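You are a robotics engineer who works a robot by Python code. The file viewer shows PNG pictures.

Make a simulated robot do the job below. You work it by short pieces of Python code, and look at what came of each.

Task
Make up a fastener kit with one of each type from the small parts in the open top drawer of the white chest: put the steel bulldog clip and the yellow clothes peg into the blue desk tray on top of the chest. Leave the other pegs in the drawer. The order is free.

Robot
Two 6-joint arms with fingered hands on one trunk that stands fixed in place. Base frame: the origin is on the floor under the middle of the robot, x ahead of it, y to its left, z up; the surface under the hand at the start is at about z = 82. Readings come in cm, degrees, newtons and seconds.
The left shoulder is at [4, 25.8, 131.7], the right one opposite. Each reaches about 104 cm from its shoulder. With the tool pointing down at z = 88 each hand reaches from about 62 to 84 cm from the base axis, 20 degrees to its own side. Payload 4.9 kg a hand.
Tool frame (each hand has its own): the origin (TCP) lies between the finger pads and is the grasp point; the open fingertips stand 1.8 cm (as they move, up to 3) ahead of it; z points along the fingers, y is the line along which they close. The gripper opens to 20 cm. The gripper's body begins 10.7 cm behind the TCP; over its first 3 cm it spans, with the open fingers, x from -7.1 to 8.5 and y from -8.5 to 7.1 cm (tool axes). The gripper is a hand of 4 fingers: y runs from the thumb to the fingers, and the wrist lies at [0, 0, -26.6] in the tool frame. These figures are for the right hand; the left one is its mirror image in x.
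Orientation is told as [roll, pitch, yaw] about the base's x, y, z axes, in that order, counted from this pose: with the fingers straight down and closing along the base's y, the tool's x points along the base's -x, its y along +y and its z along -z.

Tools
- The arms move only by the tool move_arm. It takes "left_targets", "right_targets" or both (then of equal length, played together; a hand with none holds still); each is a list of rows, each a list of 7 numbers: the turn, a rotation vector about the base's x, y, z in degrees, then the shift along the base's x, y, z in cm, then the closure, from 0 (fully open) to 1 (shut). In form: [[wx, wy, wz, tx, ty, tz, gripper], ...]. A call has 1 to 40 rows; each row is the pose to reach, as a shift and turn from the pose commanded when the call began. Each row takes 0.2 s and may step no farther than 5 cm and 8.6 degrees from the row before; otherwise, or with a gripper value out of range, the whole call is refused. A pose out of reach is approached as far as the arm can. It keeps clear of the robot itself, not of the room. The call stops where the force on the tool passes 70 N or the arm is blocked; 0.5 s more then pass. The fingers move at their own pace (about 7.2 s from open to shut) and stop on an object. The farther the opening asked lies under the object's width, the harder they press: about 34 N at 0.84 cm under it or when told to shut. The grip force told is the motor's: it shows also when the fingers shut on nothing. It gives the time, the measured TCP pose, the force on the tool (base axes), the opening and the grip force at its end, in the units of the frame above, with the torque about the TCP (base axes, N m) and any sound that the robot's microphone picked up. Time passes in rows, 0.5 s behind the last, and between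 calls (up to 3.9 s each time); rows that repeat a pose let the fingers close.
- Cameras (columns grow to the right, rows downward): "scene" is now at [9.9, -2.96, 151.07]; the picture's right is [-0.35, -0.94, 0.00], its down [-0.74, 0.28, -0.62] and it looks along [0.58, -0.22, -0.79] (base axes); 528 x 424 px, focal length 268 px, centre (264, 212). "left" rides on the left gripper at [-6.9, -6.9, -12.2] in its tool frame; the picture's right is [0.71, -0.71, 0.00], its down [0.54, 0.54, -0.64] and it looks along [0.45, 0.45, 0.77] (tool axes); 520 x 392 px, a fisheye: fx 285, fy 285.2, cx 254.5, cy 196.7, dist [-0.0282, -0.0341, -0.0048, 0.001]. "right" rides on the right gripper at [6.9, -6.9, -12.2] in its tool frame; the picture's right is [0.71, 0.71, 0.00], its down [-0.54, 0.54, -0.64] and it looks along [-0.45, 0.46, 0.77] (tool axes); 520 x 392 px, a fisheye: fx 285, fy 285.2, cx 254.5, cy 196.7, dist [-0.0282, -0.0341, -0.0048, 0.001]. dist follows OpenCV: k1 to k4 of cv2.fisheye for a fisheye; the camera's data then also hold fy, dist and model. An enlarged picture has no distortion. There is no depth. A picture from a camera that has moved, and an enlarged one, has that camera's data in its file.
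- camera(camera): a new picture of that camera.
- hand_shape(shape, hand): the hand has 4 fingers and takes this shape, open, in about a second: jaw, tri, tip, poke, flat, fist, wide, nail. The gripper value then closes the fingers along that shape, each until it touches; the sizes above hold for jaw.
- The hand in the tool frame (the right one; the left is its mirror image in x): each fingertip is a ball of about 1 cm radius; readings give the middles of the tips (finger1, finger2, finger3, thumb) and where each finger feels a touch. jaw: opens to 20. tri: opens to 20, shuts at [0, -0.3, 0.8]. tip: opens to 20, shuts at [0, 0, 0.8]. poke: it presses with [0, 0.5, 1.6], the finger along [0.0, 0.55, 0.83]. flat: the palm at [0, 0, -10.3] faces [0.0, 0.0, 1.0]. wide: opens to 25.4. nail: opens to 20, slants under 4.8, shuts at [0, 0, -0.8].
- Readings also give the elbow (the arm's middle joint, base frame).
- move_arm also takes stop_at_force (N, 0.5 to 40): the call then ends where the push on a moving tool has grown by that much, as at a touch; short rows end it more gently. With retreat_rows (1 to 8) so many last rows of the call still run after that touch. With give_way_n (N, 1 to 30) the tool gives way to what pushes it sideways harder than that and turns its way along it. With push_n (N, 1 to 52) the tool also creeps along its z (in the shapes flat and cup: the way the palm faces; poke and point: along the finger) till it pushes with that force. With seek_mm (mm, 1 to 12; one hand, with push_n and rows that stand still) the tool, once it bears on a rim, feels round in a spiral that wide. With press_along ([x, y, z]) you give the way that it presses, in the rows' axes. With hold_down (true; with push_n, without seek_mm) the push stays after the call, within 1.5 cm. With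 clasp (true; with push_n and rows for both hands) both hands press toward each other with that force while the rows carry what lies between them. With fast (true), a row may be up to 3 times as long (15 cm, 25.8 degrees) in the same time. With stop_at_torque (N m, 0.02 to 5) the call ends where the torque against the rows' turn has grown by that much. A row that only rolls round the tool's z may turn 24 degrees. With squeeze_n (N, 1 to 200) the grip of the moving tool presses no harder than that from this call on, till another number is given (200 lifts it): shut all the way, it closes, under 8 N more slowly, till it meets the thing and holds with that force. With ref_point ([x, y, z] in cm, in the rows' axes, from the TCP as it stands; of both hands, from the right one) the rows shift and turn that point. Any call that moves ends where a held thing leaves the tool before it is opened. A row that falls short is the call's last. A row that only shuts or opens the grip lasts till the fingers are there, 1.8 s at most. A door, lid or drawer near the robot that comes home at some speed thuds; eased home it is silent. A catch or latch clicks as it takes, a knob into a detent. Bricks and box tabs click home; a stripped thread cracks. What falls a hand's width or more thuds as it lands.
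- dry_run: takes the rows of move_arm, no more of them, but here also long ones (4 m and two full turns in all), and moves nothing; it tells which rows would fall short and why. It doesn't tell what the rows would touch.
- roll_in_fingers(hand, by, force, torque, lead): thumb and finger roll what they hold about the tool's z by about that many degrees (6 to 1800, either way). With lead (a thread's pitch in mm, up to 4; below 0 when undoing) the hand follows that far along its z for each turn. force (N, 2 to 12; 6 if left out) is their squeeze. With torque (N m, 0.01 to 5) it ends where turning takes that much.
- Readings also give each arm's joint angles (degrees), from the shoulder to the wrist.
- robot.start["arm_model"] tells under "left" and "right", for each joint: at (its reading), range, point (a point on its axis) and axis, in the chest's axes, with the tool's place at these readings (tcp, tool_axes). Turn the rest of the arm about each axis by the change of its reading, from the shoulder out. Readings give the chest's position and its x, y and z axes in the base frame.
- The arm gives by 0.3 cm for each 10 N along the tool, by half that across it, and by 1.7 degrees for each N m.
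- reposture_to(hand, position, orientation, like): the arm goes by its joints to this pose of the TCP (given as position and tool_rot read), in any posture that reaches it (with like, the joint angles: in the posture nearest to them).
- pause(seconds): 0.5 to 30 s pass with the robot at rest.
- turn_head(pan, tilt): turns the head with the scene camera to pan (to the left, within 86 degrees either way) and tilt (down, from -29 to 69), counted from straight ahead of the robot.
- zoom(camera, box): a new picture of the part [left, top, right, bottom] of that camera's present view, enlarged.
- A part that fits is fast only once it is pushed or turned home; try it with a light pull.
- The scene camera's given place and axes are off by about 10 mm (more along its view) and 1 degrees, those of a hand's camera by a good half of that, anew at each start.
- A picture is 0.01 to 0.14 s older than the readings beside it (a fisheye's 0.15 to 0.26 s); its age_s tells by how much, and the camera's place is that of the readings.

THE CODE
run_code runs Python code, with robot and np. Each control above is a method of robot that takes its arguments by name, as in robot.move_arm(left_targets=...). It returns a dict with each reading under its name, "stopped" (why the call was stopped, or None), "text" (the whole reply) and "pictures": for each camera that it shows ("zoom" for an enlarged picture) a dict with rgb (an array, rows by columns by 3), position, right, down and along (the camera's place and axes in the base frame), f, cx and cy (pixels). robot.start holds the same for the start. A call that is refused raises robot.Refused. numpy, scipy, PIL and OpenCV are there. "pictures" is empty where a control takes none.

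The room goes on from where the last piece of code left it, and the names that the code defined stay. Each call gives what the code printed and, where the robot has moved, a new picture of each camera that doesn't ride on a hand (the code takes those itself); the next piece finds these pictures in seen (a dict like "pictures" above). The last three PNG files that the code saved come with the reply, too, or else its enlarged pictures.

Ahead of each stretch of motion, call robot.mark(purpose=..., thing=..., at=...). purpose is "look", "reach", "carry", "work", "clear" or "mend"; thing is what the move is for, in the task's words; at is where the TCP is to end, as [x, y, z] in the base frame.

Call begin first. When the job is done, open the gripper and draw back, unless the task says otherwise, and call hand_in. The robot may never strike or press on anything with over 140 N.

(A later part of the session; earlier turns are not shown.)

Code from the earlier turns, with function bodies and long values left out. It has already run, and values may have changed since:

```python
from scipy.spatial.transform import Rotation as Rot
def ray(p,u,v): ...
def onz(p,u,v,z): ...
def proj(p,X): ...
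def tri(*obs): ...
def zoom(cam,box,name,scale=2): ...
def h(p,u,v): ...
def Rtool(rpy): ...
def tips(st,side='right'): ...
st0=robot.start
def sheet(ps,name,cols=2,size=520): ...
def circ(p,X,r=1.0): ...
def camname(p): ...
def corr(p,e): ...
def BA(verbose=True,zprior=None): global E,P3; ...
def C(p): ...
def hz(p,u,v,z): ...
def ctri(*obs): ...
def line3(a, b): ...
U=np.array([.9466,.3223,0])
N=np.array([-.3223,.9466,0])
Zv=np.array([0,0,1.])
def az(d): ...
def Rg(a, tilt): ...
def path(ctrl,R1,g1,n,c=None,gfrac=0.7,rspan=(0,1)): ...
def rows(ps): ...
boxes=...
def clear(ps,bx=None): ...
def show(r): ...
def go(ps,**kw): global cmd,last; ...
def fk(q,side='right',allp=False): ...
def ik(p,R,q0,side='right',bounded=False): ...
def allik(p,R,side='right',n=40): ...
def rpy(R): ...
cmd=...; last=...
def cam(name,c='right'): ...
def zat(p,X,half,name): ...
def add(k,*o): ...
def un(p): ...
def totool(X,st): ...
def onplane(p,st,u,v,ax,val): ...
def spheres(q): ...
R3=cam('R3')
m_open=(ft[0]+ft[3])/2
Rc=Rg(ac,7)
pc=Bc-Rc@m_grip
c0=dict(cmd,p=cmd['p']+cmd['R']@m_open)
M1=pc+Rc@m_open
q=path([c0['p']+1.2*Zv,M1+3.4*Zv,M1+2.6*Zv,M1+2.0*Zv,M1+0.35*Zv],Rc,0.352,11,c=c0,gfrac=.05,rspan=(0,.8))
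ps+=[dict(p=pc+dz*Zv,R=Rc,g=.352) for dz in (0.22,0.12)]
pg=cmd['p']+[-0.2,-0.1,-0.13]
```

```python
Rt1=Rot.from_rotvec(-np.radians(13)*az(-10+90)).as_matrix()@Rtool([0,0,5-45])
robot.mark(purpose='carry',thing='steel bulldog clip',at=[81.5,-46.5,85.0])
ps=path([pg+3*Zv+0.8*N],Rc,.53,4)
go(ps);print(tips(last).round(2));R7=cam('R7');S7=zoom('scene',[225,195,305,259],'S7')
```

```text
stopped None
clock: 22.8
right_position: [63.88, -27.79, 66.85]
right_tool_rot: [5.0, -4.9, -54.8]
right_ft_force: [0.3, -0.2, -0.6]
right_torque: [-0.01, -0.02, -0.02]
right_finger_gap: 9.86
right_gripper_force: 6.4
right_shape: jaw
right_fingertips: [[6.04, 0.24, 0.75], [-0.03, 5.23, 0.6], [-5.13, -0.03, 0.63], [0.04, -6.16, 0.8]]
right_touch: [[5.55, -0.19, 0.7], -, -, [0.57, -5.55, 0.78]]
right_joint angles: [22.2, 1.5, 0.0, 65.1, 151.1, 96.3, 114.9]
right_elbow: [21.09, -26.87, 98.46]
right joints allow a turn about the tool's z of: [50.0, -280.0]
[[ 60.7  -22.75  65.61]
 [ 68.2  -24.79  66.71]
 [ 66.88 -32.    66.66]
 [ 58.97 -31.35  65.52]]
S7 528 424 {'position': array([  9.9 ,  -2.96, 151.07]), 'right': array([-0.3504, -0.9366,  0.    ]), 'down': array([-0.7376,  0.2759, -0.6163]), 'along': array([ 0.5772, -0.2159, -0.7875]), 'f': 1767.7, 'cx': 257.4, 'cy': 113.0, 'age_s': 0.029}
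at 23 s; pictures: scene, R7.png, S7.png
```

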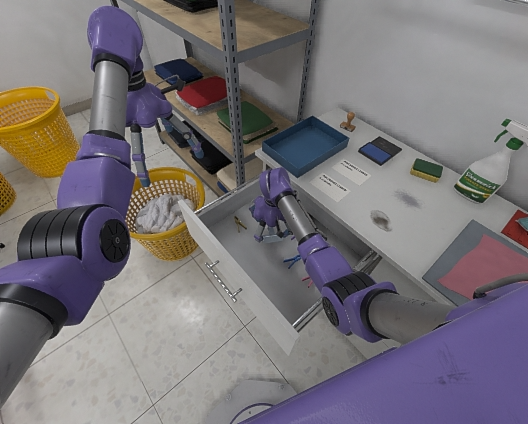

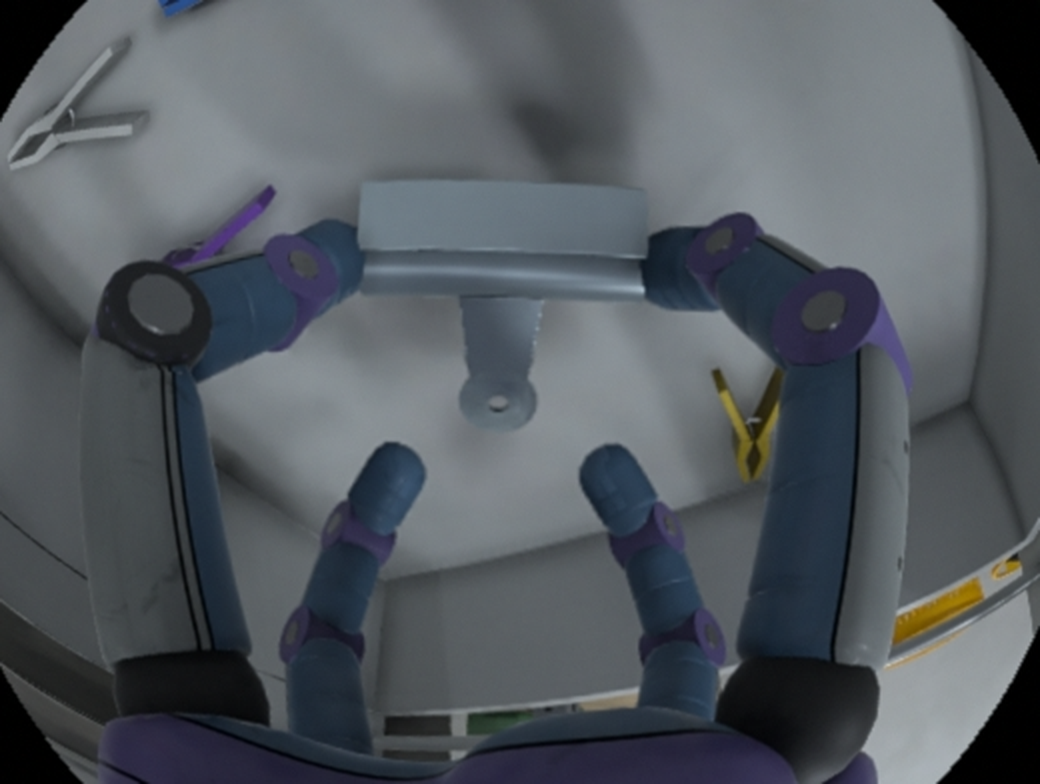

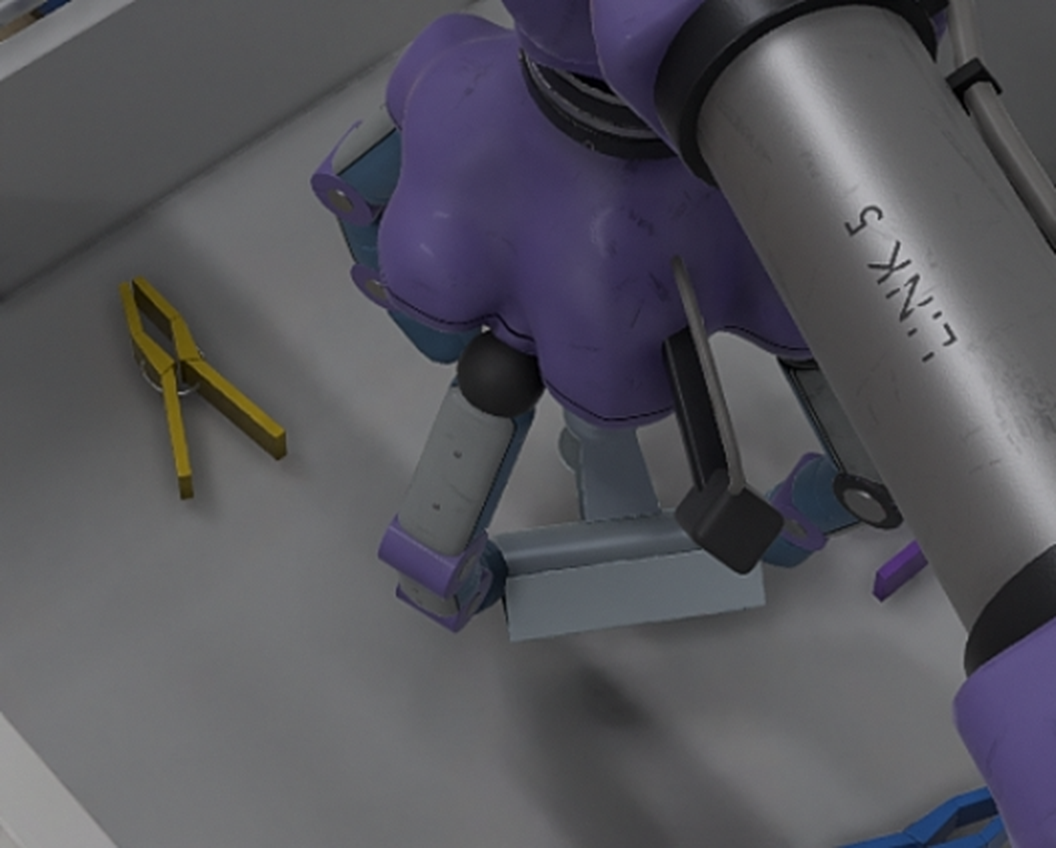

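```python
tray=dict(tnear=([53.2,-88.6,82],[53.6,-60.8,86.45]),tfront=([53.2,-61.2,82],[72.8,-60.8,86.45]),tfar=([72.4,-88.6,82],[72.8,-60.8,86.45]),tback=([53.2,-88.6,82],[72.8,-88.2,86.45]))
boxes['slab']=([-30,-105,79.8],[74.6,-58.5,82.1])
SH=np.array([4,-25.81,131.7])
def wd(q): return np.linalg.norm(q['p']-26.6*q['R'][:,2]-SH)
mh=np.array([3.04,-2.96,0.78])
for a in (-10,0,10,18):
  for tilt in (12,15,18):
    R=Rg(a,tilt);best=None
    for u in np.arange(56,64,.5):
      for n in np.arange(-74,-65,.5):
        q=dict(p=u*U+n*N+83.45*Zv-R@mh,R=R,g=.38)
        if wd(q)<76.5:
            c=min(v[0] for v in clear([q],tray).values())
            if best is None or c>best[0]: best=(c,u,n)
    print(a,tilt,best)
```

```text
-10 12 (-0.6, np.float64(56.0), np.float64(-70.0))
-10 15 (-0.3, np.float64(57.5), np.float64(-70.5))
-10 18 (-0.3, np.float64(57.5), np.float64(-72.5))
0 12 (-0.6, np.float64(56.5), np.float64(-69.5))
0 15 (-0.6, np.float64(56.5), np.float64(-71.5))
0 18 (-0.4, np.float64(59.5), np.float64(-69.5))
10 12 (-0.6, np.float64(58.0), np.float64(-65.5))
10 15 (-0.6, np.float64(58.5), np.float64(-65.5))
10 18 (-0.1, np.float64(59.0), np.float64(-70.0))
18 12 (-0.8, np.float64(57.0), np.float64(-65.5))
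18 15 (-0.0, np.float64(58.0), np.float64(-69.0))
18 18 (0.4, np.float64(59.0), np.float64(-69.5))
at 23 s; pictures: none, as the robot has not moved
```

```python
for a in (10,18):
  for tilt in (16,19,22,25):
    R=Rg(a,tilt);best=None
    for u in np.arange(56,64,.5):
      for n in np.arange(-74,-65,.5):
        q=dict(p=u*U+n*N+83.45*Zv-R@mh,R=R,g=.39)
        if wd(q)<76.9:
            c=min(v[0] for v in clear([q],tray).values())
            if best is None or c>best[0]: best=(c,u,n)
    print(a,tilt,best)
Rt1=Rg(18,21);pt1=60.0*U-70*N+83.45*Zv-Rt1@mh;print(pt1,wd(dict(p=pt1,R=Rt1)))
hv=pt1+5*Zv
ps=path([cmd['p']+22*Zv+4*N,cmd['p']+34*Zv+2*N+3*U,hv+8*Zv+3*N-2*U,hv],Rt1,.53,22,rspan=(.1,.95))
print(clear(ps),clear(ps,tray),np.round([q['p'] for q in ps],1))
print(robot.dry_run(right_targets=rows(ps+[dict(p=pt1-.3*Zv,R=Rt1,g=.53)]))['text'])
```

```text
10 16 (-0.2, np.float64(58.5), np.float64(-70.0))
10 19 (0.7, np.float64(60.0), np.float64(-70.0))
10 22 (1.1, np.float64(61.0), np.float64(-70.5))
10 25 (1.0, np.float64(61.5), np.float64(-71.5))
18 16 (0.5, np.float64(58.5), np.float64(-69.5))
18 19 (1.0, np.float64(59.5), np.float64(-70.0))
18 22 (1.5, np.float64(60.5), np.float64(-70.5))
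18 25 (1.6, np.float64(61.0), np.float64(-71.5))
[ 82.87562335 -45.84020966  85.69861918] 76.48113160613956
{'slab': (2.5, 3), 'wall': (7.0, 1), 'front': (9.2, 4)} {'tnear': (4.4, 21), 'tfront': (3.8, 21), 'tfar': (5.7, 21), 'tback': (12.0, 21)} [[ 64.1 -27.5  67.9]
 [ 64.1 -27.3  69.2]
 [ 64.  -27.   70.8]
 [ 63.9 -26.8  72.8]
 [ 64.  -26.5  75.2]
 [ 64.  -26.2  77.8]
 [ 64.2 -26.1  80.6]
 [ 64.6 -26.1  83.5]
 [ 65.2 -26.5  86.6]
 [ 66.2 -27.2  89.6]
 [ 67.6 -28.5  92.2]
 [ 69.3 -30.3  94.3]
 [ 71.3 -32.4  95.7]
 [ 73.3 -34.8  96.4]
 [ 75.2 -37.   96.5]
 [ 77.  -39.2  96.1]
 [ 78.6 -41.1  95.5]
 [ 80.  -42.8  94.6]
 [ 81.2 -44.1  93.5]
 [ 82.  -45.   92.4]
 [ 82.6 -45.6  91.4]
 [ 82.9 -45.8  90.7]]
right hand would fall short: row 18, 19, 20, 21, 22, 23 (row 18: joint 4 at its end (1 is at the shoulder); short by 1.2 cm and 1.0 degrees; another posture of the arm reaches the last pose)
right fingertips at the last pose, as now bent (base frame): [[78.0, -42.8, 83.1], [85.0, -41.4, 86.0], [87.2, -48.3, 86.0], [80.4, -51.4, 83.0]]
at 23 s; pictures: scene
```

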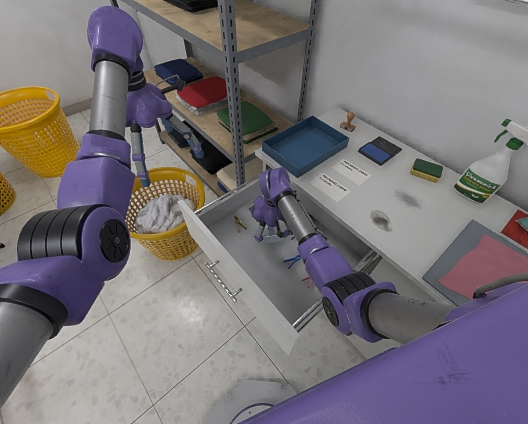

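```python
def jpath(ps):
    q=np.array(last['right_joint angles']);o=[]
    for k in ps:
        q,e=ik(k['p'],k['R'],q);o.append(np.r_[q,e])
    return np.array(o)
for a in (4,8,12,16):
  for tilt in (17,20,23):
    R=Rg(a,tilt);cand=[]
    for u in np.arange(57,63,.5):
      for n in np.arange(-73,-67,.5):
        q=dict(p=u*U+n*N+83.45*Zv-R@mh,R=R,g=.39)
        if wd(q)<76.9: cand.append((min(v[0] for v in clear([q],tray).values()),u,n))
    c,u,n=max(cand);p=u*U+n*N+83.45*Zv-R@mh
    print(a,tilt,c,u,n,ik(p,R,[57,17,0,33,154,110,66])[0].round(0))
```

```text
4 17 -0.0 59.5 -69.5 [ 61.  16.   0.  24. 170.  83.  91.]
4 20 0.7 60.5 -70.5 [ 61.  17.   0.  23. 173.  78.  91.]
4 23 0.8 61.0 -70.5 [ 56.  17.   0.  31. 175.  79.  92.]
8 17 0.2 59.5 -69.5 [ 61.  17.   0.  23. 171.  83.  87.]
8 20 0.6 60.5 -70.0 [ 60.  17.   0.  24. 174.  80.  87.]
8 23 1.1 61.0 -70.5 [ 57.  18.   0.  29. 177.  79.  87.]
12 17 0.2 59.0 -69.5 [ 60.  17.   0.  26. 172.  85.  82.]
12 20 0.9 60.0 -70.5 [ 61.  18.   0.  23. 176.  80.  82.]
12 23 1.3 61.0 -70.5 [ 58.  18.   0.  27. 178.  79.  82.]
16 17 0.4 59.0 -69.5 [ 60.  17.   0.  24. 173.  85.  77.]
16 20 0.9 60.0 -70.0 [ 60.  18.   0.  25. 177.  82.  77.]
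16 23 1.4 61.0 -70.5 [ 60.  18.   0.  24. 180.  78.  77.]
at 23 s; pictures: none, as the robot has not moved
```

```python
print('f1',[onplane(R7,last,u,v,1,-1.15) for u,v in[(824,312),(720,240)]],'thumb',[onplane(R7,last,u,v,0,1.2) for u,v in[(161,305),(303,264)]])
from functools import lru_cache
@lru_cache(None)
def hand_pts(g):
    r=10.95-10*g;S=[]
    kr=min(9.2,9.2-(7.3-r)*0.5);kz=-10.6+np.sqrt(5.95**2-(kr-5.8)**2);dr=min(10.5,r+np.clip(1.2+(7.6-r)*.15,0,2.0))
    for d in ([1,0],[0,1],[-1,0],[0,-1]):
        d=np.array(d);e=np.array([-d[1],d[0]])
        ch=[(r,.8,1.0),(dr,-1.7,1.05),(kr,kz,1.1),(5.8,-10.6,1.2)]
        for A,B in zip(ch,ch[1:]):
            for f in(0,.25,.5,.75):
                rr,z,rad=np.array(A)*(1-f)+np.array(B)*f;S.append([*(d*rr),z,rad])
        for rr,z,rad in((dr,-1.7,.95),(kr,kz,1.12)):
            for t in np.arange(0,6.28,.785):
                for sg in(-1.15,1.15): S.append([*(d*(rr+rad*np.cos(t))+e*sg),z+rad*np.sin(t),.08])
    for t in range(0,360,20):
        for zz in(-12,-15): S.append([*(5.7*az(t)[:2]),zz,1.5])
    S.append([7.8,-7.8,-13.3,2.6]);S.append([0,0,-20,4.2])
    return np.array(S)
def spheres(q):
    S=hand_pts(round(q['g'],2));return q['p']+S[:,:3]@q['R'].T,S[:,3]
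def Rg3(a,tilt,roll): return Rot.from_rotvec(np.radians(roll)*az(a)).as_matrix()@Rg(a,tilt)
res=[]
for roll in (0,-5,-10,5,10):
 for a in range(-75,25,10):
  best=None
  for tilt in (8,12,16,20,24,28):
    R=Rg3(a,tilt,roll);cand=[]
    for u in np.arange(56.5,64,.5):
      for n in np.arange(-73,-64,.5):
        q=dict(p=u*U+n*N+(83.45+4.4*abs(np.sin(np.radians(roll))))*Zv-R@mh,R=R,g=.41)
        if 74<wd(q)<76.9: cand.append((min(v[0] for v in clear([q],tray).values()),u,n,tuple(q['p'])))
    if not cand: continue
    c,u,n,p=max(cand);j=ik(np.array(p),R,[57,17,0,33,154,110,85-a])[0]
    if j[4]<162 and abs(j[6])<170 and (best is None or c>best[0]): best=(c,tilt,u,n,j.round(0))
  if best and best[0]>0.2: print(roll,a,*best)
```

```text
f1 [array([ 8.34, -1.15, -5.69]), array([ 7.57, -1.15, -2.12])] thumb [array([ 1.2 , -8.61, -5.74]), array([ 1.2 , -6.9 , -2.33])]
0 -75 0.6 8 56.5 -65.0 [ 55.  14.   0.  35. 148. 105. 165.]
0 -55 0.8 28 62.5 -69.5 [ 59.  10.   0.  26. 141.  79. 164.]
0 -45 1.0 28 63.0 -70.5 [ 59.  11.   0.  27. 147.  75. 154.]
0 -35 0.5 28 63.0 -70.0 [ 54.  12.   0.  34. 153.  76. 142.]
0 -25 0.5 28 62.5 -70.0 [ 51.  14.   0.  40. 160.  76. 130.]
-5 -75 0.6 16 56.5 -65.5 [ 58.  11.   0.  30. 136. 105. 167.]
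-5 -65 0.6 28 56.5 -69.0 [ 50.  10.   0.  43. 130.  99. 162.]
-5 -55 0.6 24 56.5 -69.5 [ 50.  12.   0.  43. 138.  97. 152.]
-5 -45 0.7 28 62.0 -70.0 [ 60.  10.   0.  26. 141.  79. 153.]
-5 -35 0.7 28 62.0 -70.5 [ 56.  11.   0.  33. 147.  78. 141.]
-5 -25 0.6 28 62.0 -70.5 [ 52.  12.   0.  38. 153.  78. 130.]
-5 -15 0.8 28 61.5 -71.0 [ 50.  14.   0.  42. 160.  77. 118.]
-5 -5 0.3 16 59.5 -69.5 [ 60.  14.   0.  27. 160.  84. 103.]
-10 -65 0.6 24 56.5 -68.0 [ 59.   9.   0.  28. 129.  99. 162.]
-10 -55 0.5 20 56.5 -68.0 [ 58.  10.   0.  30. 134.  98. 151.]
-10 -45 0.3 16 56.5 -68.5 [ 61.  12.   0.  24. 140.  94. 142.]
-10 -35 0.9 28 61.5 -71.5 [ 60.  10.   0.  25. 141.  77. 143.]
-10 -25 0.8 24 61.0 -71.0 [ 59.  11.   0.  28. 147.  79. 129.]
-10 -15 1.0 28 61.0 -71.5 [ 50.  13.   0.  43. 154.  79. 118.]
-10 -5 1.2 24 60.5 -71.5 [ 52.  14.   0.  40. 159.  80. 105.]
-10 5 1.5 20 60.0 -71.5 [ 54.  15.   0.  36. 162.  82.  93.]
-10 15 1.5 12 59.0 -70.5 [ 61.  14.   0.  25. 159.  85.  83.]
5 -75 0.5 8 56.5 -66.0 [ 50.  17.   0.  44. 153. 105. 165.]
5 -65 0.7 16 62.0 -66.5 [ 62.  12.   0.  24. 150.  87. 167.]
5 -55 1.3 24 63.5 -68.5 [ 59.  11.   0.  28. 148.  79. 162.]
5 -45 1.0 28 63.5 -69.0 [ 52.  12.   0.  39. 151.  78. 153.]
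5 -35 1.0 28 63.5 -69.5 [ 52.  13.   0.  39. 159.  76. 141.]
10 -75 0.5 8 56.5 -69.5 [ 50.  20.   0.  43. 161.  99. 166.]
10 -65 1.5 16 63.5 -67.0 [ 59.  13.   0.  28. 155.  84. 168.]
10 -55 1.3 16 63.5 -67.5 [ 62.  14.   0.  24. 160.  80. 157.]
10 -45 1.1 20 63.5 -68.0 [ 57.  14.   0.  32. 162.  80. 148.]
at 23 s; pictures: none, as the robot has not moved
```

```python
for roll in (-2,-4,-5,-6,-7):
 for a in (14,19,24):
  best=None
  for tilt in (7,9,10,11,12,13):
    R=Rg3(a,tilt,roll);cand=[]
    for u in np.arange(56.5,61,.25):
      for n in np.arange(-72,-66,.25):
        q=dict(p=u*U+n*N+(83.45+4.4*abs(np.sin(np.radians(roll))))*Zv-R@mh,R=R,g=.40)
        if 75.5<wd(q)<76.95: cand.append((min(v[0] for v in clear([q],tray).values()),u,n,tuple(q['p'])))
    if not cand: continue
    c,u,n,p=max(cand);j=ik(np.array(p),R,[57,17,0,33,154,110,85-a])[0]
    if j[4]<161 and (best is None or c>best[0]): best=(c,tilt,u,n,j.round(0))
  if best: print(roll,a,*best)
```

```text
-2 14 -1.0 7 57.0 -66.25 [ 61.  13.   0.  24. 159.  94.  80.]
-2 19 -0.7 7 56.5 -67.5 [ 62.  14.   0.  22. 161.  93.  74.]
-2 24 -1.0 7 57.25 -66.25 [ 61.  13.   0.  24. 160.  95.  70.]
-4 14 -0.1 9 57.25 -68.5 [ 62.  14.   0.  23. 161.  90.  81.]
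-4 19 -0.3 7 56.5 -68.25 [ 61.  14.   0.  24. 159.  93.  75.]
-4 24 -0.6 7 56.75 -68.25 [ 62.  14.   0.  23. 160.  93.  70.]
-5 14 0.2 10 57.75 -69.0 [ 62.  14.   0.  22. 161.  88.  81.]
-5 19 0.3 9 57.5 -69.0 [ 63.  14.   0.  22. 161.  89.  76.]
-5 24 -0.4 7 57.0 -68.5 [ 62.  14.   0.  23. 159.  92.  70.]
-6 14 0.2 10 57.75 -69.25 [ 62.  14.   0.  24. 160.  89.  82.]
-6 19 0.4 9 57.5 -69.25 [ 62.  14.   0.  24. 160.  90.  76.]
-6 24 -0.1 9 58.0 -69.0 [ 62.  14.   0.  22. 161.  89.  71.]
-7 14 0.6 11 58.5 -69.5 [ 62.  14.   0.  22. 160.  86.  83.]
-7 19 0.8 10 58.0 -69.75 [ 62.  14.   0.  23. 160.  88.  77.]
-7 24 0.1 9 57.75 -69.75 [ 62.  14.   0.  24. 161.  89.  71.]
at 23 s; pictures: none, as the robot has not moved
```

```python
Rt1=Rg3(18,11,-8);pt1=58.3*U-70*N+84.05*Zv-Rt1@mh;print(pt1,wd(dict(p=pt1,R=Rt1)),clear([dict(p=pt1,R=Rt1,g=.4)],tray))
hv=pt1+4*Zv
ps=path([cmd['p']+21*Zv+3*N,cmd['p']+31*Zv+2*N+2*U,hv+8*Zv+3*N-1*U,hv],Rt1,.53,21,rspan=(.1,.95))
print(clear(ps),clear(ps,tray),jpath(ps)[:,4:6].max(0))
d=robot.dry_run(right_targets=rows(ps+[dict(p=pt1-.3*Zv,R=Rt1,g=.53)]))['text'];print(d)
if 'fall short' not in d and min(v[0] for v in {**clear(ps),**clear(ps,tray)}.values())>1.8:
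    robot.mark(purpose='carry',thing='steel bulldog clip',at=pt1.tolist())
    go(ps);print(tips(last).round(2));R8=cam('R8');S8=zoom('scene',[245,95,365,191],'S8')
```

```text
[ 81.5166562  -46.07572095  85.61774626] 76.60666891327435 {'tnear': (1.1, 0), 'tfront': (1.2, 0), 'tfar': (3.2, 0), 'tback': (11.2, 0)}
{'slab': (3.3, 3), 'wall': (7.9, 1), 'front': (10.4, 4)} {'tnear': (3.2, 20), 'tfront': (3.3, 20), 'tfar': (5.5, 20), 'tback': (12.7, 20)} [157.04912952 138.61178136]
every row is in reach
right fingertips at the last pose, as now bent (base frame): [[76.4, -43.4, 83.0], [83.8, -41.6, 84.8], [85.9, -48.5, 85.8], [78.8, -51.9, 84.2]]
stopped None
clock: 27.3
right_position: [81.37, -46.3, 89.45]
right_tool_rot: [2.1, -13.3, -26.8]
right_ft_force: [0.5, 0.7, -0.1]
right_torque: [0.01, -0.04, 0.01]
right_finger_gap: 9.86
right_gripper_force: 6.3
right_shape: jaw
right_fingertips: [[6.04, 0.24, 0.75], [-0.03, 5.23, 0.6], [-5.13, -0.03, 0.63], [0.04, -6.16, 0.8]]
right_touch: [[5.58, -0.29, 0.8], -, -, [0.47, -5.6, 0.78]]
right_joint angles: [58.9, 14.9, 0.0, 34.0, 157.3, 96.4, 75.0]
right_elbow: [36.79, -35.24, 115.93]
right joints allow a turn about the tool's z of: [90.0, -240.0]
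[[ 76.4  -43.49  87.34]
 [ 83.85 -41.67  89.06]
 [ 85.95 -48.62  90.02]
 [ 78.78 -51.86  88.44]]
S8 528 424 {'position': array([  9.91,  -2.96, 151.07]), 'right': array([-0.3503, -0.9366,  0.    ]), 'down': array([-0.7376,  0.2759, -0.6163]), 'along': array([ 0.5772, -0.216 , -0.7875]), 'f': 1178.5, 'cx': 83.6, 'cy': 515.6, 'age_s': 0.028}
at 27 s; pictures: scene, R8.png, S8.png
```

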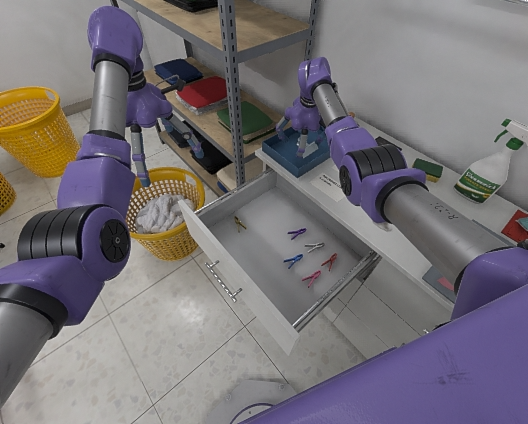

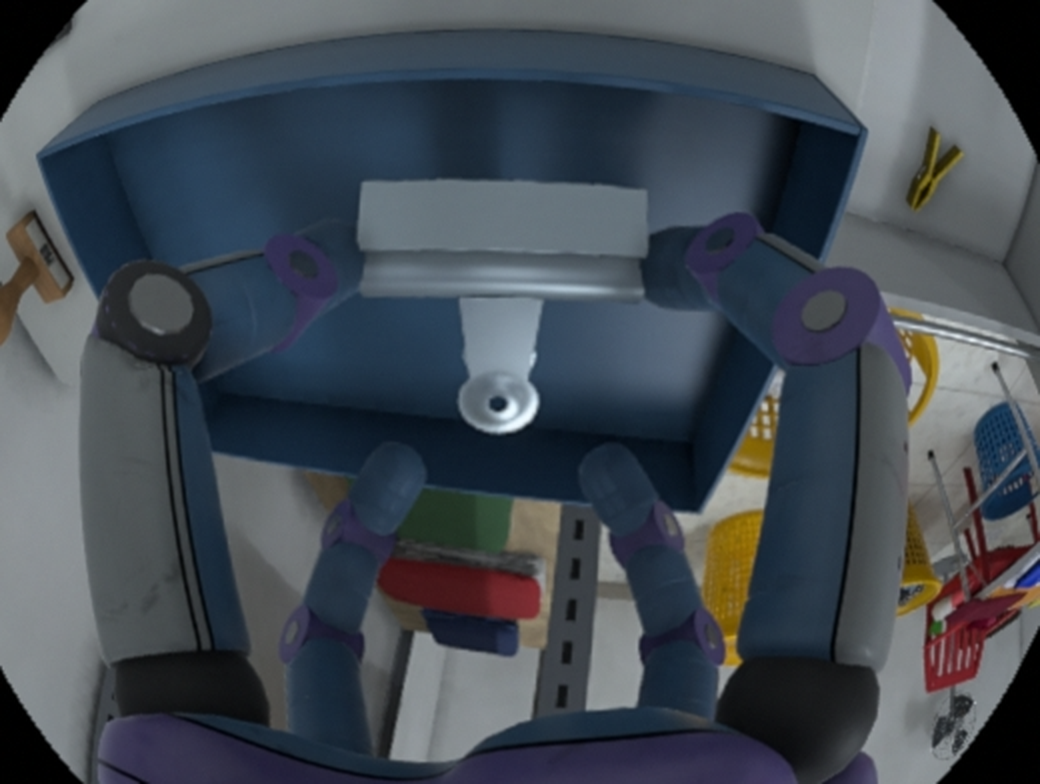

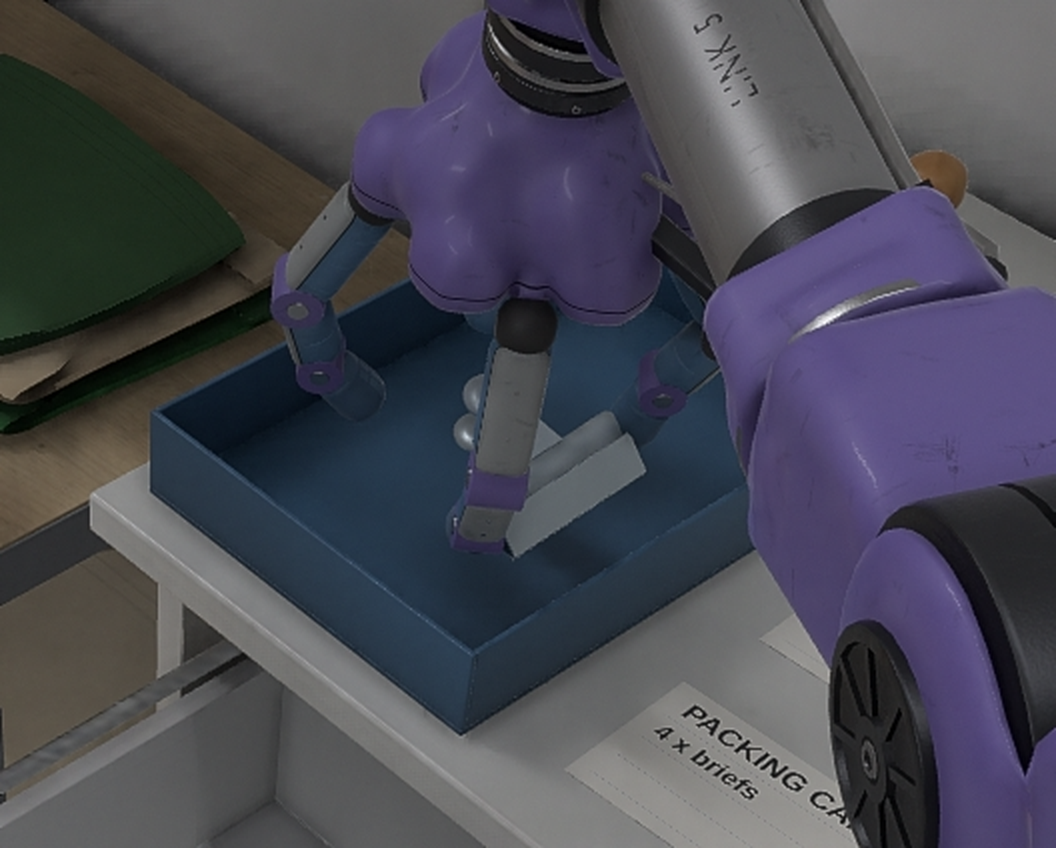

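```python
cs=[un(hz(R8,u,v,86.37)) for u,v in[(866,131),(700,513),(40,156)]];print(cs)
if abs(cs[0][0]-53.3)<.6 and abs(cs[0][1]+60.9)<.6:
    cmd['p']=np.array(last['right_position'])
    e=cmd['p']+0.15*U
    ps=[dict(p=e-dz*Zv,R=Rt1,g=.53) for dz in [.4,.9,1.4,1.9,2.4,2.9,3.3,3.55,3.7,3.82,3.94,4.06,4.18,4.3,4.42,4.54]]
    go(ps,stop_at_force=2.5);print(tips(last).round(2));R9=cam('R9');S9=zoom('scene',[255,110,335,174],'S9')
```

```text
[array([ 53.46, -60.93,  86.37]), array([ 72.75, -61.16,  86.37]), array([ 53.37, -88.02,  86.37])]
stopped stopped in row 14 (right hand): the force on the tool changed by as much as was asked; the commanded pose now lies on the row's line, as far along as the tool got
clock: 30.6
right_position: [81.49, -46.36, 85.62]
right_tool_rot: [2.2, -13.2, -26.4]
right_ft_force: [0.0, 0.2, 0.3]
right_torque: [0.0, 0.03, -0.03]
right_finger_gap: 9.87
right_gripper_force: 5.4
right_shape: jaw
right_fingertips: [[6.04, 0.24, 0.75], [-0.03, 5.23, 0.6], [-5.13, -0.03, 0.63], [0.04, -6.16, 0.8]]
right_touch: [[5.5, -0.19, 0.83], -, -, [0.47, -5.71, 0.84]]
right_joint angles: [61.1, 14.4, 0.0, 24.6, 160.6, 86.9, 77.8]
right_elbow: [37.58, -34.93, 117.01]
right joints allow a turn about the tool's z of: [90.0, -250.0]
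stopped in row 14 (right hand): the force on the tool changed by as much as was asked; the commanded pose now lies on the row's line, as far along as the tool got
[[ 76.49 -43.58  83.52]
 [ 83.93 -41.71  85.24]
 [ 86.09 -48.65  86.18]
 [ 78.94 -51.93  84.6 ]]
S9 528 424 {'position': array([  9.9 ,  -2.96, 151.07]), 'right': array([-0.3504, -0.9366,  0.    ]), 'down': array([-0.7376,  0.2759, -0.6163]), 'along': array([ 0.5772, -0.216 , -0.7875]), 'f': 1767.7, 'cx': 59.4, 'cy': 674.0, 'age_s': 0.038}
at 31 s; pictures: scene, R9.png, S9.png
```

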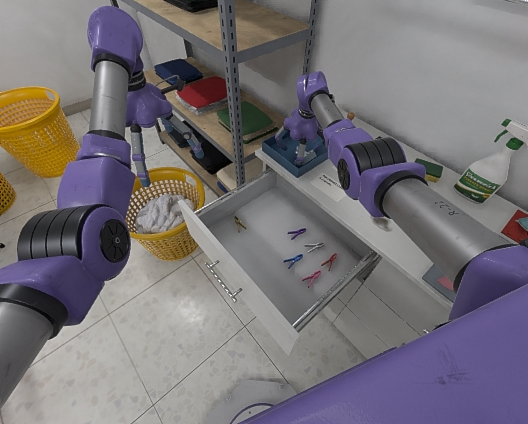

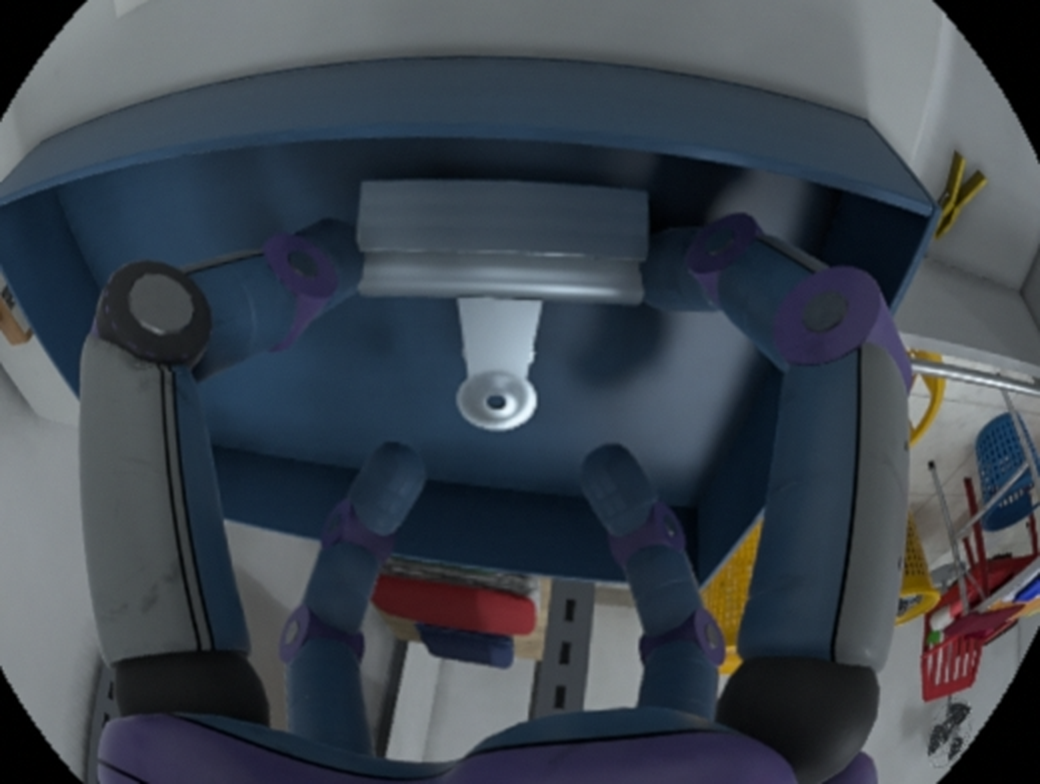

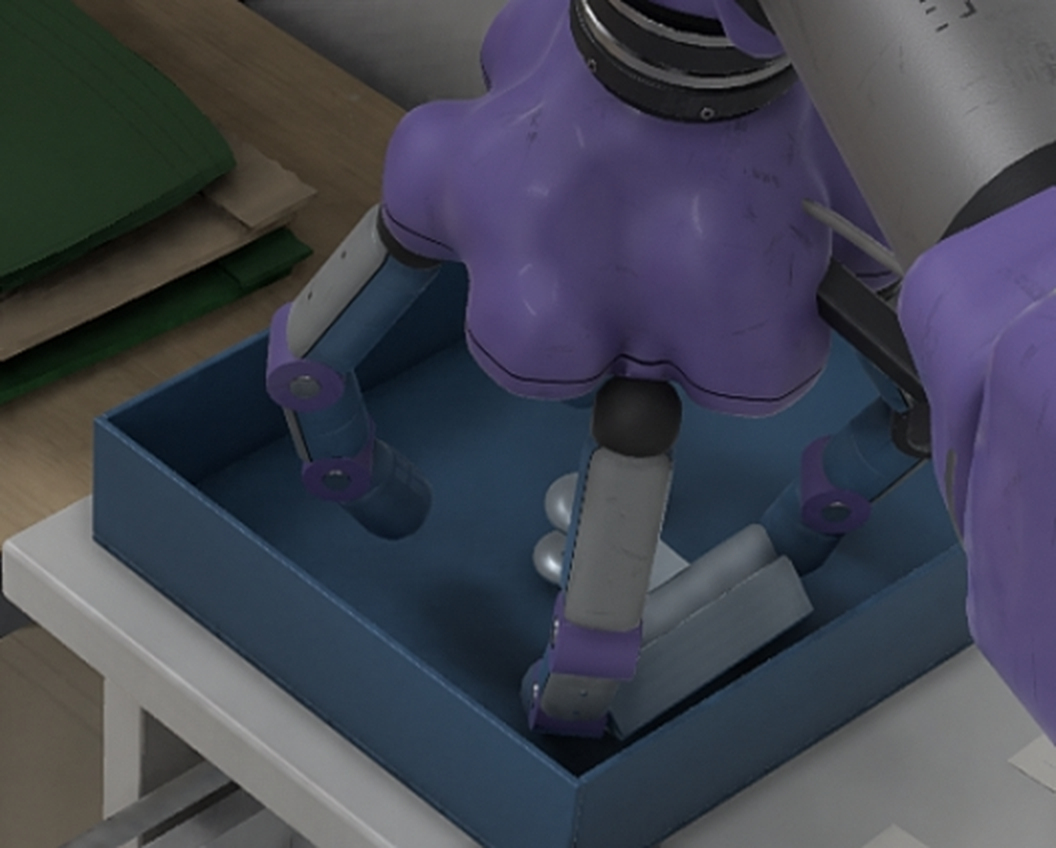

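```python
boxes.pop('wall',None)
boxes['wall']=([68.8,-66,60],[70.3,-25,72.3]);boxes['rail']=([69.0,-66,72],[70.6,-25,75.3]);boxes['front']=([10,-26.3,55],[74.5,-22,80])
PV=np.array([72.85,-17.72,62.55]);ap=6.8
def peggrasp(a0,a,tilt,roll,t0):
    R=Rg3(a,tilt,roll);r=t0*2**.5
    return dict(p=PV+a0*az(ap)-R@np.array([r/2,-r/2,.75]),R=R,g=(10.95-(t0+.75)*2**.5)/10)
for a0,t0 in ((-0.5,1.65),(-1.2,1.85),(-2,2.1)):
  for a in (7,12):
    for tilt in (15,19,23,27):
      for roll in (0,-4):
        q=peggrasp(a0,a,tilt,roll,t0);j=ik(q['p'],q['R'],[43,-6,0,28,156,71,113])[0];c=clear([q])
        print(a0,a,tilt,roll,'wall',c['wall'][0],'rail',c['rail'][0],'wd',round(wd(q),1),j.round(0))
```

```text
-0.5 7 15 0 wall -1.1 rail 0.2 wd 76.2 [ 41.  -6.   0.  30. 158.  65. 115.]
-0.5 7 15 -4 wall -1.1 rail 0.2 wd 76.2 [ 41.  -7.   0.  29. 152.  65. 119.]
-0.5 7 19 0 wall -0.6 rail 0.5 wd 74.9 [ 35.  -6.   0.  39. 158.  64. 115.]
-0.5 7 19 -4 wall -0.7 rail 0.6 wd 74.9 [ 35.  -7.   0.  38. 152.  64. 118.]
-0.5 7 23 0 wall -0.1 rail 0.5 wd 73.7 [ 30.  -6.   0.  45. 160.  62. 115.]
-0.5 7 23 -4 wall -0.2 rail 0.7 wd 73.8 [ 30.  -7.   0.  45. 153.  61. 118.]
-0.5 7 27 0 wall -0.0 rail 0.7 wd 72.7 [ 27.  -6.   0.  50. 161.  58. 116.]
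-0.5 7 27 -4 wall -0.1 rail 0.9 wd 72.8 [ 27.  -7.   0.  49. 154.  58. 118.]
-0.5 12 15 0 wall -0.7 rail 0.5 wd 76.2 [ 41.  -5.   0.  30. 160.  65. 109.]
-0.5 12 15 -4 wall -0.8 rail 0.6 wd 76.1 [ 40.  -7.   0.  30. 154.  65. 112.]
-0.5 12 19 0 wall -0.2 rail 0.7 wd 74.9 [ 35.  -5.   0.  39. 161.  64. 108.]
-0.5 12 19 -4 wall -0.3 rail 0.9 wd 74.8 [ 34.  -7.   0.  39. 155.  64. 111.]
-0.5 12 23 0 wall -0.1 rail 0.7 wd 73.8 [ 31.  -5.   0.  45. 163.  62. 108.]
-0.5 12 23 -4 wall -0.1 rail 0.9 wd 73.7 [ 30.  -7.   0.  45. 156.  61. 111.]
-0.5 12 27 0 wall 0.3 rail 0.9 wd 72.8 [ 27.  -5.   0.  49. 165.  58. 108.]
-0.5 12 27 -4 wall 0.3 rail 1.2 wd 72.7 [ 27.  -7.   0.  50. 159.  58. 111.]
-1.2 7 15 0 wall -0.7 rail 0.4 wd 75.7 [ 39.  -6.   0.  33. 157.  67. 114.]
-1.2 7 15 -4 wall -0.8 rail 0.6 wd 75.8 [ 39.  -7.   0.  33. 151.  67. 118.]
-1.2 7 19 0 wall -0.2 rail 0.6 wd 74.4 [ 33.  -6.   0.  41. 158.  66. 114.]
-1.2 7 19 -4 wall -0.3 rail 0.9 wd 74.5 [ 33.  -7.   0.  41. 152.  65. 117.]
-1.2 7 23 0 wall -0.1 rail 0.7 wd 73.3 [ 29.  -6.   0.  47. 159.  63. 115.]
-1.2 7 23 -4 wall -0.1 rail 0.8 wd 73.3 [ 29.  -7.   0.  47. 153.  62. 117.]
-1.2 7 27 0 wall 0.4 rail 0.9 wd 72.3 [ 26.  -6.   0.  52. 161.  59. 115.]
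-1.2 7 27 -4 wall 0.3 rail 1.0 wd 72.3 [ 25.  -7.   0.  51. 154.  58. 118.]
-1.2 12 15 0 wall -0.3 rail 0.7 wd 75.7 [ 39.  -5.   0.  33. 159.  67. 108.]
-1.2 12 15 -4 wall -0.4 rail 0.9 wd 75.6 [ 38.  -7.   0.  34. 153.  67. 111.]
-1.2 12 19 0 wall -0.1 rail 0.7 wd 74.5 [ 33.  -5.   0.  41. 161.  66. 108.]
-1.2 12 19 -4 wall -0.1 rail 1.0 wd 74.4 [ 33.  -7.   0.  42. 154.  65. 111.]
-1.2 12 23 0 wall 0.2 rail 1.0 wd 73.3 [ 29.  -5.   0.  47. 162.  63. 108.]
-1.2 12 23 -4 wall 0.2 rail 1.1 wd 73.2 [ 29.  -7.   0.  47. 156.  62. 111.]
-1.2 12 27 0 wall 0.8 rail 1.2 wd 72.3 [ 26.  -5.   0.  51. 165.  59. 108.]
-1.2 12 27 -4 wall 0.7 rail 1.3 wd 72.2 [ 25.  -7.   0.  52. 158.  58. 111.]
-2 7 15 0 wall -0.3 rail 0.8 wd 75.2 [ 37.  -6.   0.  37. 157.  69. 114.]
-2 7 15 -4 wall -0.4 rail 0.8 wd 75.3 [ 37.  -7.   0.  36. 151.  68. 117.]
-2 7 19 0 wall -0.1 rail 0.6 wd 73.9 [ 32.  -6.   0.  44. 158.  67. 114.]
-2 7 19 -4 wall -0.1 rail 0.9 wd 74.0 [ 32.  -7.   0.  44. 151.  67. 116.]
-2 7 23 0 wall 0.3 rail 0.8 wd 72.8 [ 28.  -6.   0.  49. 159.  64. 114.]
-2 7 23 -4 wall 0.2 rail 1.1 wd 72.8 [ 28.  -8.   0.  49. 152.  63. 117.]
-2 7 27 0 wall 0.9 rail 1.2 wd 71.7 [ 24.  -6.   0.  54. 160.  60. 115.]
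-2 7 27 -4 wall 0.7 rail 1.2 wd 71.8 [ 24.  -8.   0.  54. 154.  59. 117.]
-2 12 15 0 wall -0.1 rail 0.9 wd 75.2 [ 37.  -5.   0.  37. 159.  69. 108.]
-2 12 15 -4 wall -0.1 rail 1.2 wd 75.1 [ 36.  -7.   0.  37. 153.  69. 111.]
-2 12 19 0 wall 0.1 rail 0.9 wd 73.9 [ 32.  -5.   0.  44. 160.  67. 107.]
-2 12 19 -4 wall 0.1 rail 1.1 wd 73.9 [ 31.  -7.   0.  44. 154.  66. 110.]
-2 12 23 0 wall 0.6 rail 1.1 wd 72.8 [ 28.  -5.   0.  49. 162.  64. 107.]
-2 12 23 -4 wall 0.6 rail 1.3 wd 72.7 [ 27.  -7.   0.  50. 156.  63. 110.]
-2 12 27 0 wall 1.2 rail 1.6 wd 71.8 [ 24.  -5.   0.  54. 164.  60. 108.]
-2 12 27 -4 wall 1.1 rail 1.6 wd 71.7 [ 24.  -7.   0.  54. 158.  59. 110.]
at 31 s; pictures: none, as the robot has not moved
```

```python
robot.mark(purpose='clear',thing='steel bulldog clip',at=cmd['p'].tolist())
go([dict(p=cmd['p'],R=Rt1,g=.40)]);R10=cam('R10');S10=zoom('scene',[255,110,335,174],'S10')
```

```text
stopped None
clock: 31.8
right_position: [81.58, -46.29, 85.99]
right_tool_rot: [2.2, -13.2, -26.4]
right_ft_force: [0.7, -0.7, 4.3]
right_mean force: [0.42, -0.13, 1.71]
right_torque: [0.08, 0.19, -0.05]
right_finger_gap: 12.06
right_gripper_force: 0.0
right_shape: jaw
right_fingertips: [[7.27, -0.08, 0.78], [0.01, 7.0, 0.85], [-6.91, -0.03, 0.84], [0.02, -7.03, 0.85]]
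right_touch: [[7.32, -0.62, 1.95], -, -, -]
right_joint angles: [61.3, 14.5, 0.0, 24.6, 160.6, 87.3, 77.6]
right_elbow: [37.59, -35.13, 117.32]
right joints allow a turn about the tool's z of: [90.0, -250.0]
S10 528 424 {'position': array([  9.89,  -2.95, 151.07]), 'right': array([-0.3503, -0.9366,  0.    ]), 'down': array([-0.7375,  0.2759, -0.6164]), 'along': array([ 0.5773, -0.216 , -0.7874]), 'f': 1767.7, 'cx': 59.4, 'cy': 674.0, 'age_s': 0.047}
at 32 s; pictures: scene, R10.png, S10.png
```

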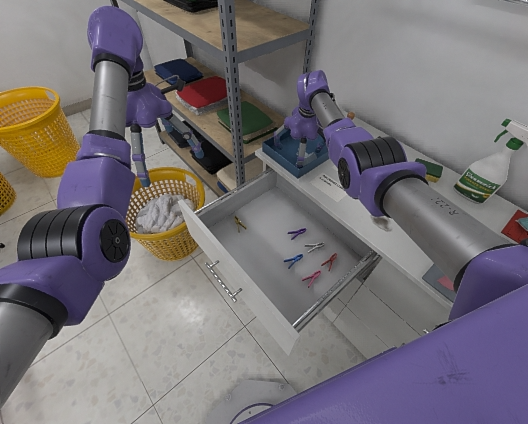

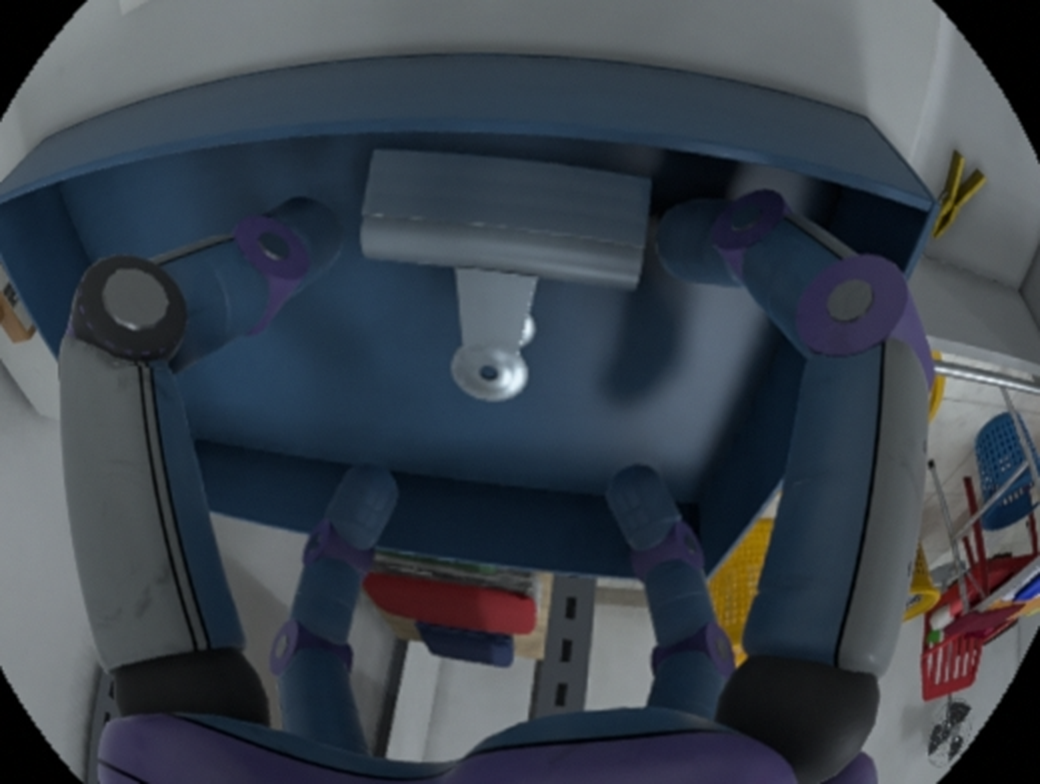

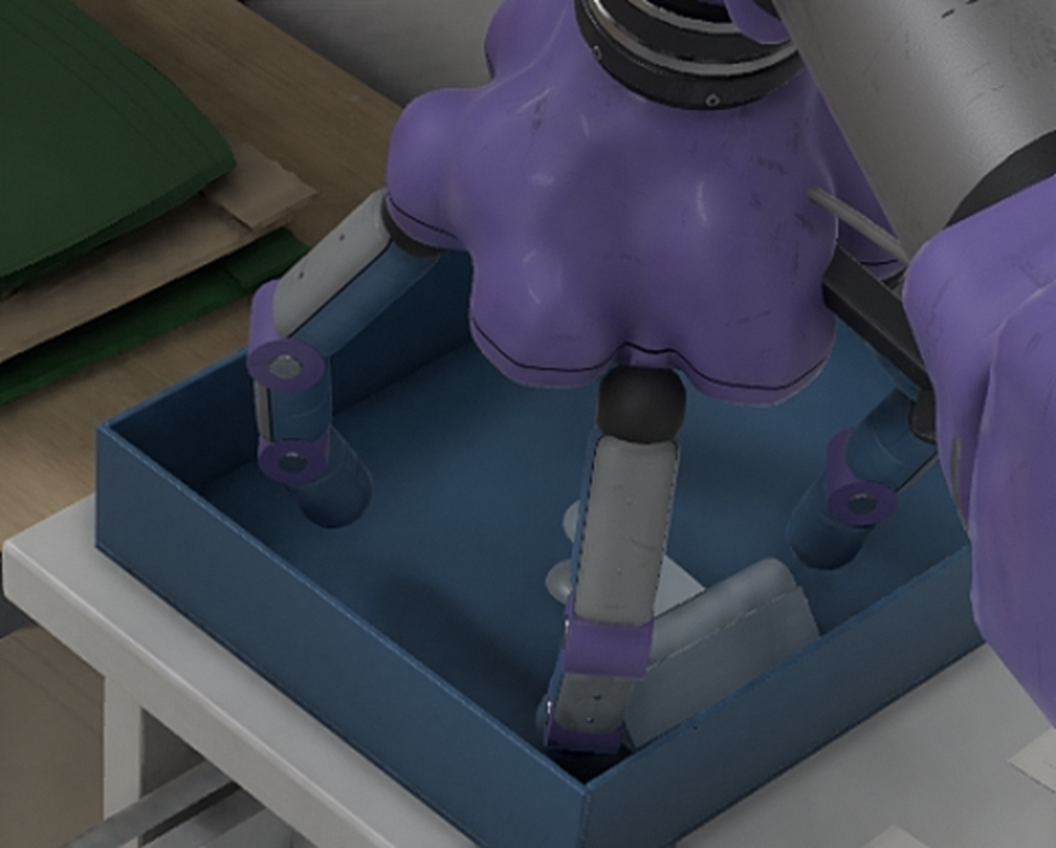

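```python
cmd['p']=np.array(last['right_position'])-0.1*Zv
G=peggrasp(-1.3,11,27,-1.5,1.7);G['g']=0.735;print(G['p'],clear([G]))
hv=G['p']+3.5*Zv-1.5*U
ps=path([cmd['p']+9*Zv,cmd['p']+13*Zv+4*N,np.array([72,-27,102.]),hv+26*Zv-4*U-2*N,hv+9*Zv-3.5*U,hv],G['R'],G['g'],26,rspan=(.08,.9))
for i,k in enumerate(ps): k['g']=.4+(G['g']-.4)*np.clip((i-4)/15,0,1)
J=jpath(ps+[G]);print(clear(ps),clear(ps,tray),J[:,4].round(0));print(np.round([q['p'] for q in ps],1))
LT=tips(st0,'left');print('to left tips',min(np.linalg.norm(spheres(k)[0][:,None]-LT[None],axis=2).min() for k in ps),min(np.linalg.norm(k['p']-26.6*k['R'][:,2]-LT,axis=1).min() for k in ps))
print(robot.dry_run(right_targets=rows(ps+[G]))['text'])
```

```text
[ 72.70459666 -17.61287052  63.98954528] {'slab': (12.6, 0), 'front': (5.4, 0), 'wall': (0.9, 0), 'rail': (1.4, 0)}
{'slab': (1.1, 0), 'front': (5.4, 25), 'wall': (2.6, 25), 'rail': (2.6, 25)} {'tnear': (1.2, 0), 'tfront': (1.4, 0), 'tfar': (3.6, 0), 'tback': (11.1, 0)} [160. 159. 157. 156. 154. 152. 150. 148. 146. 144. 142. 140. 140. 140.
 141. 143. 145. 147. 149. 152. 154. 155. 157. 157. 158. 159. 161.]
[[ 81.6 -46.3  86.6]
 [ 81.6 -46.2  87.7]
 [ 81.5 -46.   89.1]
 [ 81.3 -45.6  90.7]
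 [ 80.9 -44.7  92.4]
 [ 80.3 -43.4  94. ]
 [ 79.4 -41.6  95.3]
 [ 78.3 -39.4  96.2]
 [ 77.1 -37.1  96.7]
 [ 75.8 -34.6  96.6]
 [ 74.5 -32.   96. ]
 [ 73.2 -29.6  94.9]
 [ 72.1 -27.3  93.3]
 [ 71.1 -25.4  91.2]
 [ 70.4 -23.8  88.8]
 [ 69.9 -22.4  86.3]
 [ 69.6 -21.4  83.7]
 [ 69.4 -20.6  81.1]
 [ 69.4 -19.9  78.6]
 [ 69.6 -19.4  76.3]
 [ 69.8 -19.   74.1]
 [ 70.1 -18.7  72.2]
 [ 70.4 -18.5  70.6]
 [ 70.7 -18.3  69.2]
 [ 71.  -18.2  68.2]
 [ 71.3 -18.1  67.5]]
to left tips 9.999030246066187 17.010211778879178
every row is in reach
right fingertips at the last pose, as now bent (base frame): [[67.4, -13.4, 60.4], [76.3, -11.7, 65.0], [78.1, -21.4, 65.2], [69.6, -23.2, 60.8]]
at 32 s; pictures: scene
```

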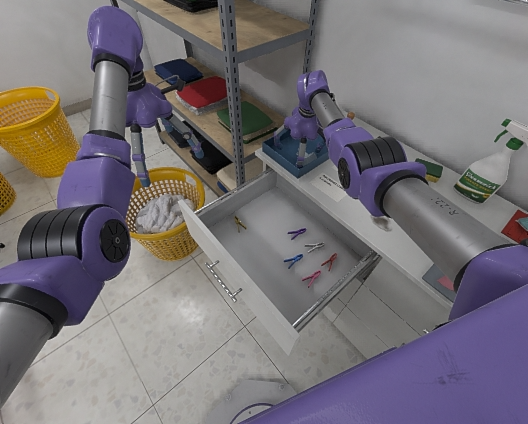

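```python
robot.mark(purpose='reach',thing='yellow clothes peg',at=G['p'].tolist())
go(ps);print(tips(last).round(2));st11=last;R11=cam('R11');A11=zoom('right',[150,100,350,300],'A11');S11=zoom('scene',[200,170,290,242],'S11')
```

```text
stopped None
clock: 37.4
right_position: [71.11, -18.17, 67.0]
right_tool_rot: [18.6, -20.0, -36.7]
right_ft_force: [-0.8, 0.2, 0.2]
right_torque: [-0.01, -0.03, 0.03]
right_finger_gap: 5.13
right_gripper_force: 0.1
right_shape: jaw
right_fingertips: [[3.55, -0.01, 0.74], [-0.03, 3.62, 0.79], [-3.59, -0.01, 0.79], [0.03, -3.61, 0.78]]
right_joint angles: [20.4, -5.9, 0.0, 63.5, 159.0, 67.1, 106.8]
right_elbow: [19.66, -22.1, 97.64]
right joints allow a turn about the tool's z of: [60.0, -280.0]
[[ 68.76 -16.14  65.12]
 [ 73.22 -15.15  67.39]
 [ 74.17 -20.15  67.52]
 [ 69.71 -21.08  65.21]]
A11 520 520 {'position': array([ 57.14, -20.71,  73.38]), 'right': array([-0.1925,  0.9809, -0.0271]), 'down': array([0.3776, 0.0995, 0.9206]), 'along': array([ 0.9057,  0.1671, -0.3896]), 'f': 669.1, 'cx': 272.9, 'cy': 250.2, 'age_s': 0.18}
S11 528 424 {'position': array([  9.9 ,  -2.96, 151.07]), 'right': array([-0.3504, -0.9366,  0.    ]), 'down': array([-0.7376,  0.2759, -0.6163]), 'along': array([ 0.5772, -0.216 , -0.7875]), 'f': 1571.3, 'cx': 375.5, 'cy': 247.2, 'age_s': 0.038}
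at 37 s; pictures: scene, R11.png, A11.png, S11.png
```

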